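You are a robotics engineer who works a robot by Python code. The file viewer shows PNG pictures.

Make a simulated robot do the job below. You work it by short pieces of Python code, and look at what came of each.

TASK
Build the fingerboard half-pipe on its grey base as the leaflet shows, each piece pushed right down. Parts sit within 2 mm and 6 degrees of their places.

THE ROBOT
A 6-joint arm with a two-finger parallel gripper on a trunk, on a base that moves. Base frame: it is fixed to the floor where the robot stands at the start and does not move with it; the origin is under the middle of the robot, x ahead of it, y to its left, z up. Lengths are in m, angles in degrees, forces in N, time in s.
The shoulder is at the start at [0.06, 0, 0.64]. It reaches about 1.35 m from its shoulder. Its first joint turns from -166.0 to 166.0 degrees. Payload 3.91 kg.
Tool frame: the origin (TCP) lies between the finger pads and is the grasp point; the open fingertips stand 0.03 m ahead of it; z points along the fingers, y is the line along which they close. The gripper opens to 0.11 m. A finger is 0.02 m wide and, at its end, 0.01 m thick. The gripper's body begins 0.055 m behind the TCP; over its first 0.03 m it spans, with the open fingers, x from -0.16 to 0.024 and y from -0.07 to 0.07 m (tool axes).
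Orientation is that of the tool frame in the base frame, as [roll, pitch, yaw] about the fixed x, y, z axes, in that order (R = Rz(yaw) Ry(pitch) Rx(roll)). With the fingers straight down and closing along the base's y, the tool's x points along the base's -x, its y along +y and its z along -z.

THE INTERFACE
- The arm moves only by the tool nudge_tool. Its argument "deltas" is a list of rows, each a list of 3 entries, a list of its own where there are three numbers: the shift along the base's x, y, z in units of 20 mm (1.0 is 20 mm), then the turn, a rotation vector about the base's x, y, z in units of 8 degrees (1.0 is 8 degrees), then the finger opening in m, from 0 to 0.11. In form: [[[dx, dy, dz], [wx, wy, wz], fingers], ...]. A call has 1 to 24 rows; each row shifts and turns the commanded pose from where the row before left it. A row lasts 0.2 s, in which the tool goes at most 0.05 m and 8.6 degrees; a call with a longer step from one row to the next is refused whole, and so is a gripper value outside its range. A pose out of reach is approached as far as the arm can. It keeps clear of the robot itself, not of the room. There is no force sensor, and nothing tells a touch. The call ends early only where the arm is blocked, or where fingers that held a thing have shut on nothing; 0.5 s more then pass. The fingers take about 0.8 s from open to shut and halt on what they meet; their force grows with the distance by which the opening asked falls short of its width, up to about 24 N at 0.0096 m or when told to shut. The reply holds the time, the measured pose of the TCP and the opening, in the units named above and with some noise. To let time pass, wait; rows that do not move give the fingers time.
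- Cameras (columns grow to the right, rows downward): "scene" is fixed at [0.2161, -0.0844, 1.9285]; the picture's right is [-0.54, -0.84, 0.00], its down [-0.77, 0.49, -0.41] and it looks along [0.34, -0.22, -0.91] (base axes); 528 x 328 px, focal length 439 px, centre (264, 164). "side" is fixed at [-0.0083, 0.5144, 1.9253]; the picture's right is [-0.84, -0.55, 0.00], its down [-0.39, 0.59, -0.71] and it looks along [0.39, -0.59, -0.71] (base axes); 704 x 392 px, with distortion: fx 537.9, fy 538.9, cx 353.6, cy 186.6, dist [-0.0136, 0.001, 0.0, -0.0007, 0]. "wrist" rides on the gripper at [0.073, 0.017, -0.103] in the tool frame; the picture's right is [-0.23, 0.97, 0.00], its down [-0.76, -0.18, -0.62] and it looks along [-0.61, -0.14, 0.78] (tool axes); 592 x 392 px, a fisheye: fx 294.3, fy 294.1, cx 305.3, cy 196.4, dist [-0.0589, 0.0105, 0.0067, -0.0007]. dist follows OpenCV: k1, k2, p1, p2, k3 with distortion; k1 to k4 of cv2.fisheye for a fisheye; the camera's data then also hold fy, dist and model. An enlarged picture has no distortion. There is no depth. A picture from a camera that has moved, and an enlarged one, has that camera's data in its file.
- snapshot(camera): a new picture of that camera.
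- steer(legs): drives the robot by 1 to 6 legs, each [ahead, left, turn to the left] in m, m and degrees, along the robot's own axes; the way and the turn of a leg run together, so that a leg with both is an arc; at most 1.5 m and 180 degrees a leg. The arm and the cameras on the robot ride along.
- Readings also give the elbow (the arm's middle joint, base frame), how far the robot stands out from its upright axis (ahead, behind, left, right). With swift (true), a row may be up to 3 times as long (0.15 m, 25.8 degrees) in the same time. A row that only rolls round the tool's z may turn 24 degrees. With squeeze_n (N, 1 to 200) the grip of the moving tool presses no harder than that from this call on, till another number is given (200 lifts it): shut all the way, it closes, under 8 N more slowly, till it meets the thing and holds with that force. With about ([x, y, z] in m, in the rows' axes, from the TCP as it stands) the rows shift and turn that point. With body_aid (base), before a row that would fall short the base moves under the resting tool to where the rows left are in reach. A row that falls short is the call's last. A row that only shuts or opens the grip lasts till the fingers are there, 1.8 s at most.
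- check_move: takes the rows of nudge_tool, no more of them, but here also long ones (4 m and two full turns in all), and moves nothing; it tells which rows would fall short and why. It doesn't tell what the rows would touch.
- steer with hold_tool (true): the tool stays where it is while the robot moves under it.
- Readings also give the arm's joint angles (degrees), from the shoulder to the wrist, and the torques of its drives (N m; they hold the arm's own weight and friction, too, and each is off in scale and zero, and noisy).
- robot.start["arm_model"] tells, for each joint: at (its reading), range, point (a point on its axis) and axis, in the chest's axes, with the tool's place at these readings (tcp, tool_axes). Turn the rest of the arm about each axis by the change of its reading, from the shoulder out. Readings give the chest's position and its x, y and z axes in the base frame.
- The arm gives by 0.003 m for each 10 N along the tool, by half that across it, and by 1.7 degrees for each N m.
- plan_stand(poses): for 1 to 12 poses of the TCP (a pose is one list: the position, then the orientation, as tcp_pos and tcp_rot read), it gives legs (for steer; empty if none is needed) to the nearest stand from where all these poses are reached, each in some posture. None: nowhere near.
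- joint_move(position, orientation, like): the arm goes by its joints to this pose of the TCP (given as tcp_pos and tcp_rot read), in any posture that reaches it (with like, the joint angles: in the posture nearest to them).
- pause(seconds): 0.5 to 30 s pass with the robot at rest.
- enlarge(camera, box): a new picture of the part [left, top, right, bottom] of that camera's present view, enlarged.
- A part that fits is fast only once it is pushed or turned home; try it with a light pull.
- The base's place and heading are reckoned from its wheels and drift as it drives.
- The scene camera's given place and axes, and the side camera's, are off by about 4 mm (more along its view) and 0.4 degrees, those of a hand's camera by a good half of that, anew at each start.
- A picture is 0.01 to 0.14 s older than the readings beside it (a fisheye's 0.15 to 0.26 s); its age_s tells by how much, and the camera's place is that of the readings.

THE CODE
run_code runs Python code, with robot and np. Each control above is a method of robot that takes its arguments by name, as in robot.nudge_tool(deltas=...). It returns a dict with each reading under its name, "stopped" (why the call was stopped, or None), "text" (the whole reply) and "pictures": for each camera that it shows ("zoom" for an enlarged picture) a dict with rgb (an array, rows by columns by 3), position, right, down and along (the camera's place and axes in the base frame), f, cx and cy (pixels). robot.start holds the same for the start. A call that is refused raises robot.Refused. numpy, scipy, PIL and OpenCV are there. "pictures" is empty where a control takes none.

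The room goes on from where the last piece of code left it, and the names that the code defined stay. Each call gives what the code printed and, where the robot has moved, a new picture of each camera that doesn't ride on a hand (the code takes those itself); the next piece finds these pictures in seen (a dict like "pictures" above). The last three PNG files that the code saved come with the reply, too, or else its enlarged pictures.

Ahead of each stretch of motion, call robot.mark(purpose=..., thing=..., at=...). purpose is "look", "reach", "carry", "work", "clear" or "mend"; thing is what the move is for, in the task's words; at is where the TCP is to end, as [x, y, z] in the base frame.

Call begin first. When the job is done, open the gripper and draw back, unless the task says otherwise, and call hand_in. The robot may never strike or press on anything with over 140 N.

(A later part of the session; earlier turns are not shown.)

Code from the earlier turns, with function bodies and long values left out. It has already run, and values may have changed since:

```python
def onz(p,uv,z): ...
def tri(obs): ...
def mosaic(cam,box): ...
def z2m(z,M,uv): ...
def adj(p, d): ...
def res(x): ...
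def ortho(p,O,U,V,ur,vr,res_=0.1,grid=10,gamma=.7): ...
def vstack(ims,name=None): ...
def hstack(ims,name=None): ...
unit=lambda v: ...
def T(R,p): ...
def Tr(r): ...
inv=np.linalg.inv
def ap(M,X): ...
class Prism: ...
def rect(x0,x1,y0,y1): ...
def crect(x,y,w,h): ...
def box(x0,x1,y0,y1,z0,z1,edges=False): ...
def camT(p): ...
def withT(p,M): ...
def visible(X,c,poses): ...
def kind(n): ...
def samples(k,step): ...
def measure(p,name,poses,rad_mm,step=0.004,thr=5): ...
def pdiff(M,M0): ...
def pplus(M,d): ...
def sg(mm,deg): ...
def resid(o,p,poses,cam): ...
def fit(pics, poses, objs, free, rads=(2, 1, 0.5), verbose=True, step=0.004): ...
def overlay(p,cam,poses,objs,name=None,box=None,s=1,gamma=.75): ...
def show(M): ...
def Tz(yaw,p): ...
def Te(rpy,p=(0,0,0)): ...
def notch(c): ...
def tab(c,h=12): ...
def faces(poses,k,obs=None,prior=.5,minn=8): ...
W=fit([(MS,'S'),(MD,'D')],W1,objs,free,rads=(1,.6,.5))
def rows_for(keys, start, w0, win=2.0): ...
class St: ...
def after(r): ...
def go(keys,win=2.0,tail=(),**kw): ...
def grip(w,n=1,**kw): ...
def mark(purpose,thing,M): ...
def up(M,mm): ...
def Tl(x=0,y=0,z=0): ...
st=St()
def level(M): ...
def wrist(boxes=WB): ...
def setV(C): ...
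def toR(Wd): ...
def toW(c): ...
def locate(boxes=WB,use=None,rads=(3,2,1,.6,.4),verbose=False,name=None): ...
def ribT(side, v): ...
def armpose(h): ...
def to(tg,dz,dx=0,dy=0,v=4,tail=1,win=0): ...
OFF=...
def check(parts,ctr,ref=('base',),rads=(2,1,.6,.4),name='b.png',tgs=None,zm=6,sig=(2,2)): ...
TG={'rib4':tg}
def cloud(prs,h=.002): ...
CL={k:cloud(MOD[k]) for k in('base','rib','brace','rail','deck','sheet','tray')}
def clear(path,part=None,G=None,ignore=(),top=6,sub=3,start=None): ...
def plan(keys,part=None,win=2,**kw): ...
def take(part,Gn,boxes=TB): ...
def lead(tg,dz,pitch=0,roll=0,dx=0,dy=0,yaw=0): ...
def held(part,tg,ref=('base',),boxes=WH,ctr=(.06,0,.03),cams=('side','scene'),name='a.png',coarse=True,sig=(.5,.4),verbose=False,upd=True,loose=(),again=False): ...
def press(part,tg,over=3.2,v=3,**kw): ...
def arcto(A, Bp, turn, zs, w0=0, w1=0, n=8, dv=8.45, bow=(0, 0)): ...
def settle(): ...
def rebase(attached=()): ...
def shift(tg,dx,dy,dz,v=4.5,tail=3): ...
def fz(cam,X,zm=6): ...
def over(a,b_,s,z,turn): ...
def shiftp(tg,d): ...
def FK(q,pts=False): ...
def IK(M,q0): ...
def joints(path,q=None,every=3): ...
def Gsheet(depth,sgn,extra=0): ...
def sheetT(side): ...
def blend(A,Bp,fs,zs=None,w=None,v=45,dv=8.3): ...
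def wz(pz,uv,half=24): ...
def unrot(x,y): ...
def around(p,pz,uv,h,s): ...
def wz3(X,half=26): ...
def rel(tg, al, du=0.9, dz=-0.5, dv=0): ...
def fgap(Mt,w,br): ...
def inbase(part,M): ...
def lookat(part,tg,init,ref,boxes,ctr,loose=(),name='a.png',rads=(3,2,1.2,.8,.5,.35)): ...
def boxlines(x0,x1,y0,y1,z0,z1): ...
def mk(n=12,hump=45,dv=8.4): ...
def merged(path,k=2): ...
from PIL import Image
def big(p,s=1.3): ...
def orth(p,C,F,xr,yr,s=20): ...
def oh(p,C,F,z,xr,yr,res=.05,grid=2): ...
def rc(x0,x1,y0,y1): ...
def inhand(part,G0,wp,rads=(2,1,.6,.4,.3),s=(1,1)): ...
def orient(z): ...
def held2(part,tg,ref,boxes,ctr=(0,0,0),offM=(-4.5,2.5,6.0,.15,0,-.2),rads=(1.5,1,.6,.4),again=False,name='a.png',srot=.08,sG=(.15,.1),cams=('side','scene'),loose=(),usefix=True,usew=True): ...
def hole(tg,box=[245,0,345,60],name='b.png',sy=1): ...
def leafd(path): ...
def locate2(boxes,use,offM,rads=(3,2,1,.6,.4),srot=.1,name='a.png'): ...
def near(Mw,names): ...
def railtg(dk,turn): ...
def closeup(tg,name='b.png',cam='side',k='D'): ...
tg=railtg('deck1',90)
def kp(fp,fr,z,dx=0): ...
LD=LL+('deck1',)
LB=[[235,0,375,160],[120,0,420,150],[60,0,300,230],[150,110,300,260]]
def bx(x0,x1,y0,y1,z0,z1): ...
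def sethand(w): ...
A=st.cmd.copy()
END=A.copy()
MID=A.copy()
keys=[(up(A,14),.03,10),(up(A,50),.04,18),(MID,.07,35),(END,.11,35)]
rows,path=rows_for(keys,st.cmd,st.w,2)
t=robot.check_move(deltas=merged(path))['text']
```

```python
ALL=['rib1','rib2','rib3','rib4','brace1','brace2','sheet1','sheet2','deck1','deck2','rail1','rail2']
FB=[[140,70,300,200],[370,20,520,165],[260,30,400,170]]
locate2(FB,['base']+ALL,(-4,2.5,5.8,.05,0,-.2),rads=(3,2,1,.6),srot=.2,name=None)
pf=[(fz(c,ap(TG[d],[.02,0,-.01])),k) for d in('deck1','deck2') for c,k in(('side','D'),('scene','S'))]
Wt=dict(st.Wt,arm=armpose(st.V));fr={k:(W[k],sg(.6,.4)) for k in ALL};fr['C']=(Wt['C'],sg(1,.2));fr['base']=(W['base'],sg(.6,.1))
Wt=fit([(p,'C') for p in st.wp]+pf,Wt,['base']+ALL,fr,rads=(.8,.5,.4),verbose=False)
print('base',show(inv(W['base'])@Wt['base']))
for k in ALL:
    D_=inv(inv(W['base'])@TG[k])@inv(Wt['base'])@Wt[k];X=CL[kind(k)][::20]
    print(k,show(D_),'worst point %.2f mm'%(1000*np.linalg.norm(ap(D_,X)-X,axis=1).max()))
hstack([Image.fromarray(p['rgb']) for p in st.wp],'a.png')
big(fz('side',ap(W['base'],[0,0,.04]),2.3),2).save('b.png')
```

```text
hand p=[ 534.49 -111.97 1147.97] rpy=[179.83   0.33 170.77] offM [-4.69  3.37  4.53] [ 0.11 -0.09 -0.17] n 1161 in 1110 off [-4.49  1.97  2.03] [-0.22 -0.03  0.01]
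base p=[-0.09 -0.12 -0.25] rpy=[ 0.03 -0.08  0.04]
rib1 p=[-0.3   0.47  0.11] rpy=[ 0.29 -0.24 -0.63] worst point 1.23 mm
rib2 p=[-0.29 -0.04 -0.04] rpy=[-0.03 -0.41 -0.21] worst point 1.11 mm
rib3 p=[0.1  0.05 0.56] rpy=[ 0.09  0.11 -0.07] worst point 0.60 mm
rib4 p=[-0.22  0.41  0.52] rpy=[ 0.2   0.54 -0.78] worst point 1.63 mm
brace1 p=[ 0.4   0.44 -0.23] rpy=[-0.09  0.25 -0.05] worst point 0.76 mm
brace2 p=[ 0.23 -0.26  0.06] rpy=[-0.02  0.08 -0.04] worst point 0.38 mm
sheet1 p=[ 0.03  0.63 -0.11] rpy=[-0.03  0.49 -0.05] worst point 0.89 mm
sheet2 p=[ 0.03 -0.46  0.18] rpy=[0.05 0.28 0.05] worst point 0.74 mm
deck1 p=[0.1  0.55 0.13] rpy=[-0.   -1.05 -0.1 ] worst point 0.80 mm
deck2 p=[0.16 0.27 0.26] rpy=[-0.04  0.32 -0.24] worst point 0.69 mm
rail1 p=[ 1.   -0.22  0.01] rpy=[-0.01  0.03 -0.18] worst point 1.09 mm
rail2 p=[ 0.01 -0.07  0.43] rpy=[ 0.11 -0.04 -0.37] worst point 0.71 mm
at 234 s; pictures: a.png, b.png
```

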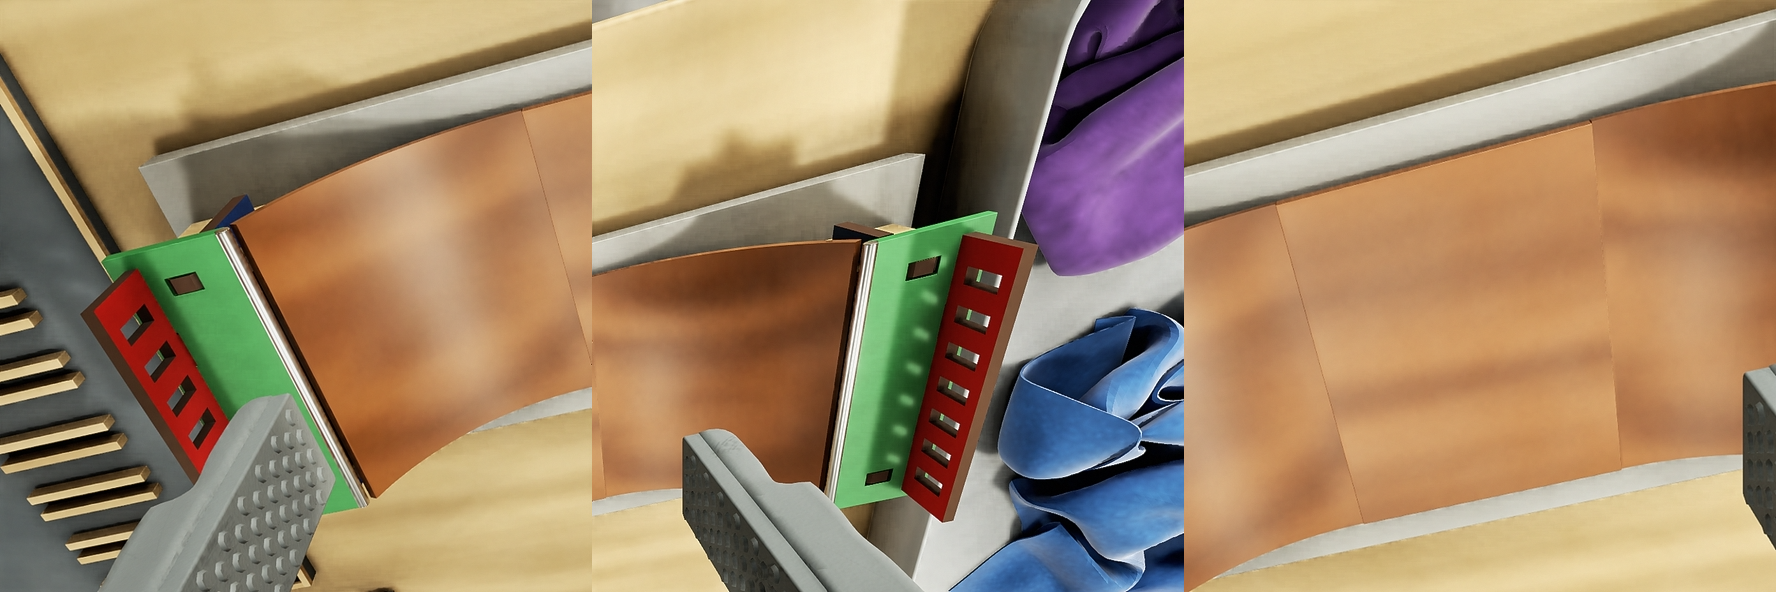

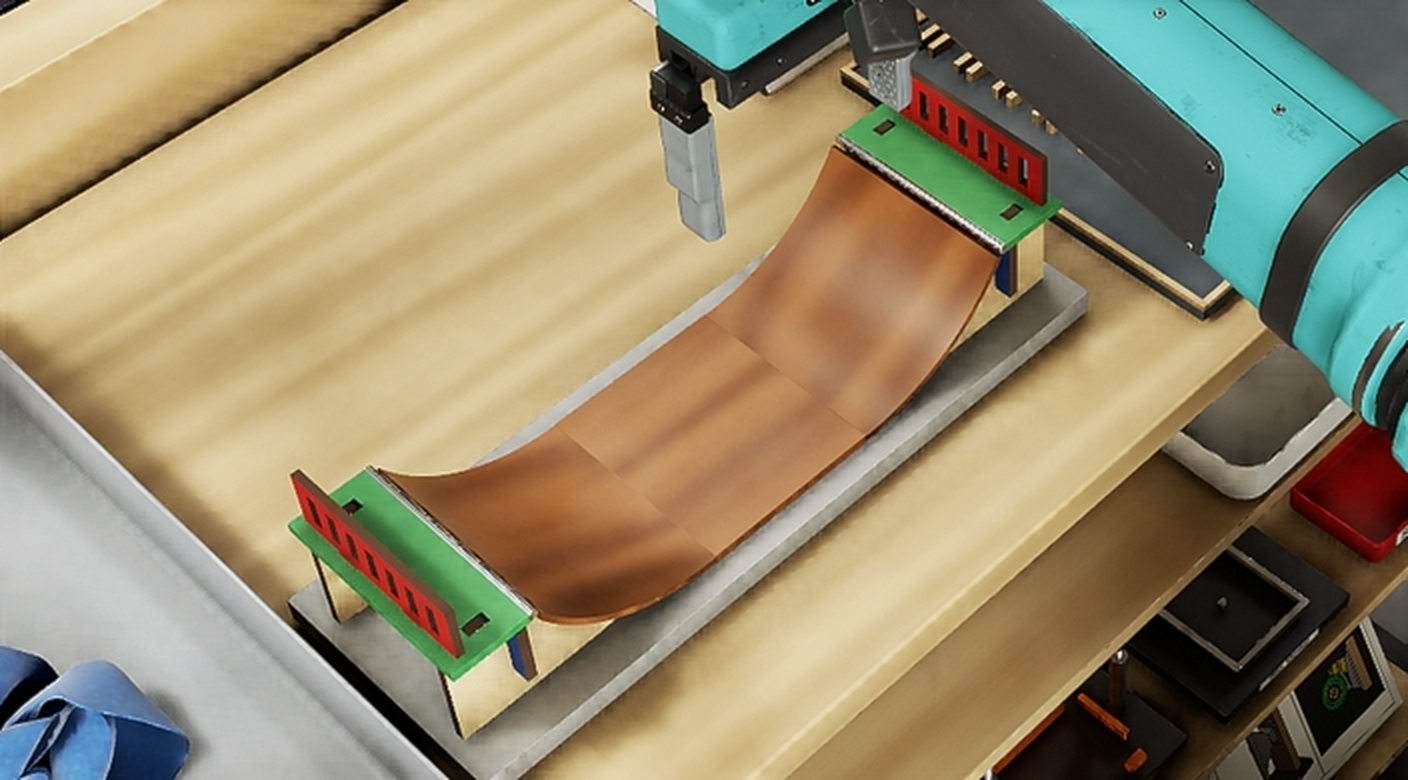

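Request:
hand_in()

```text
Handed in.
```

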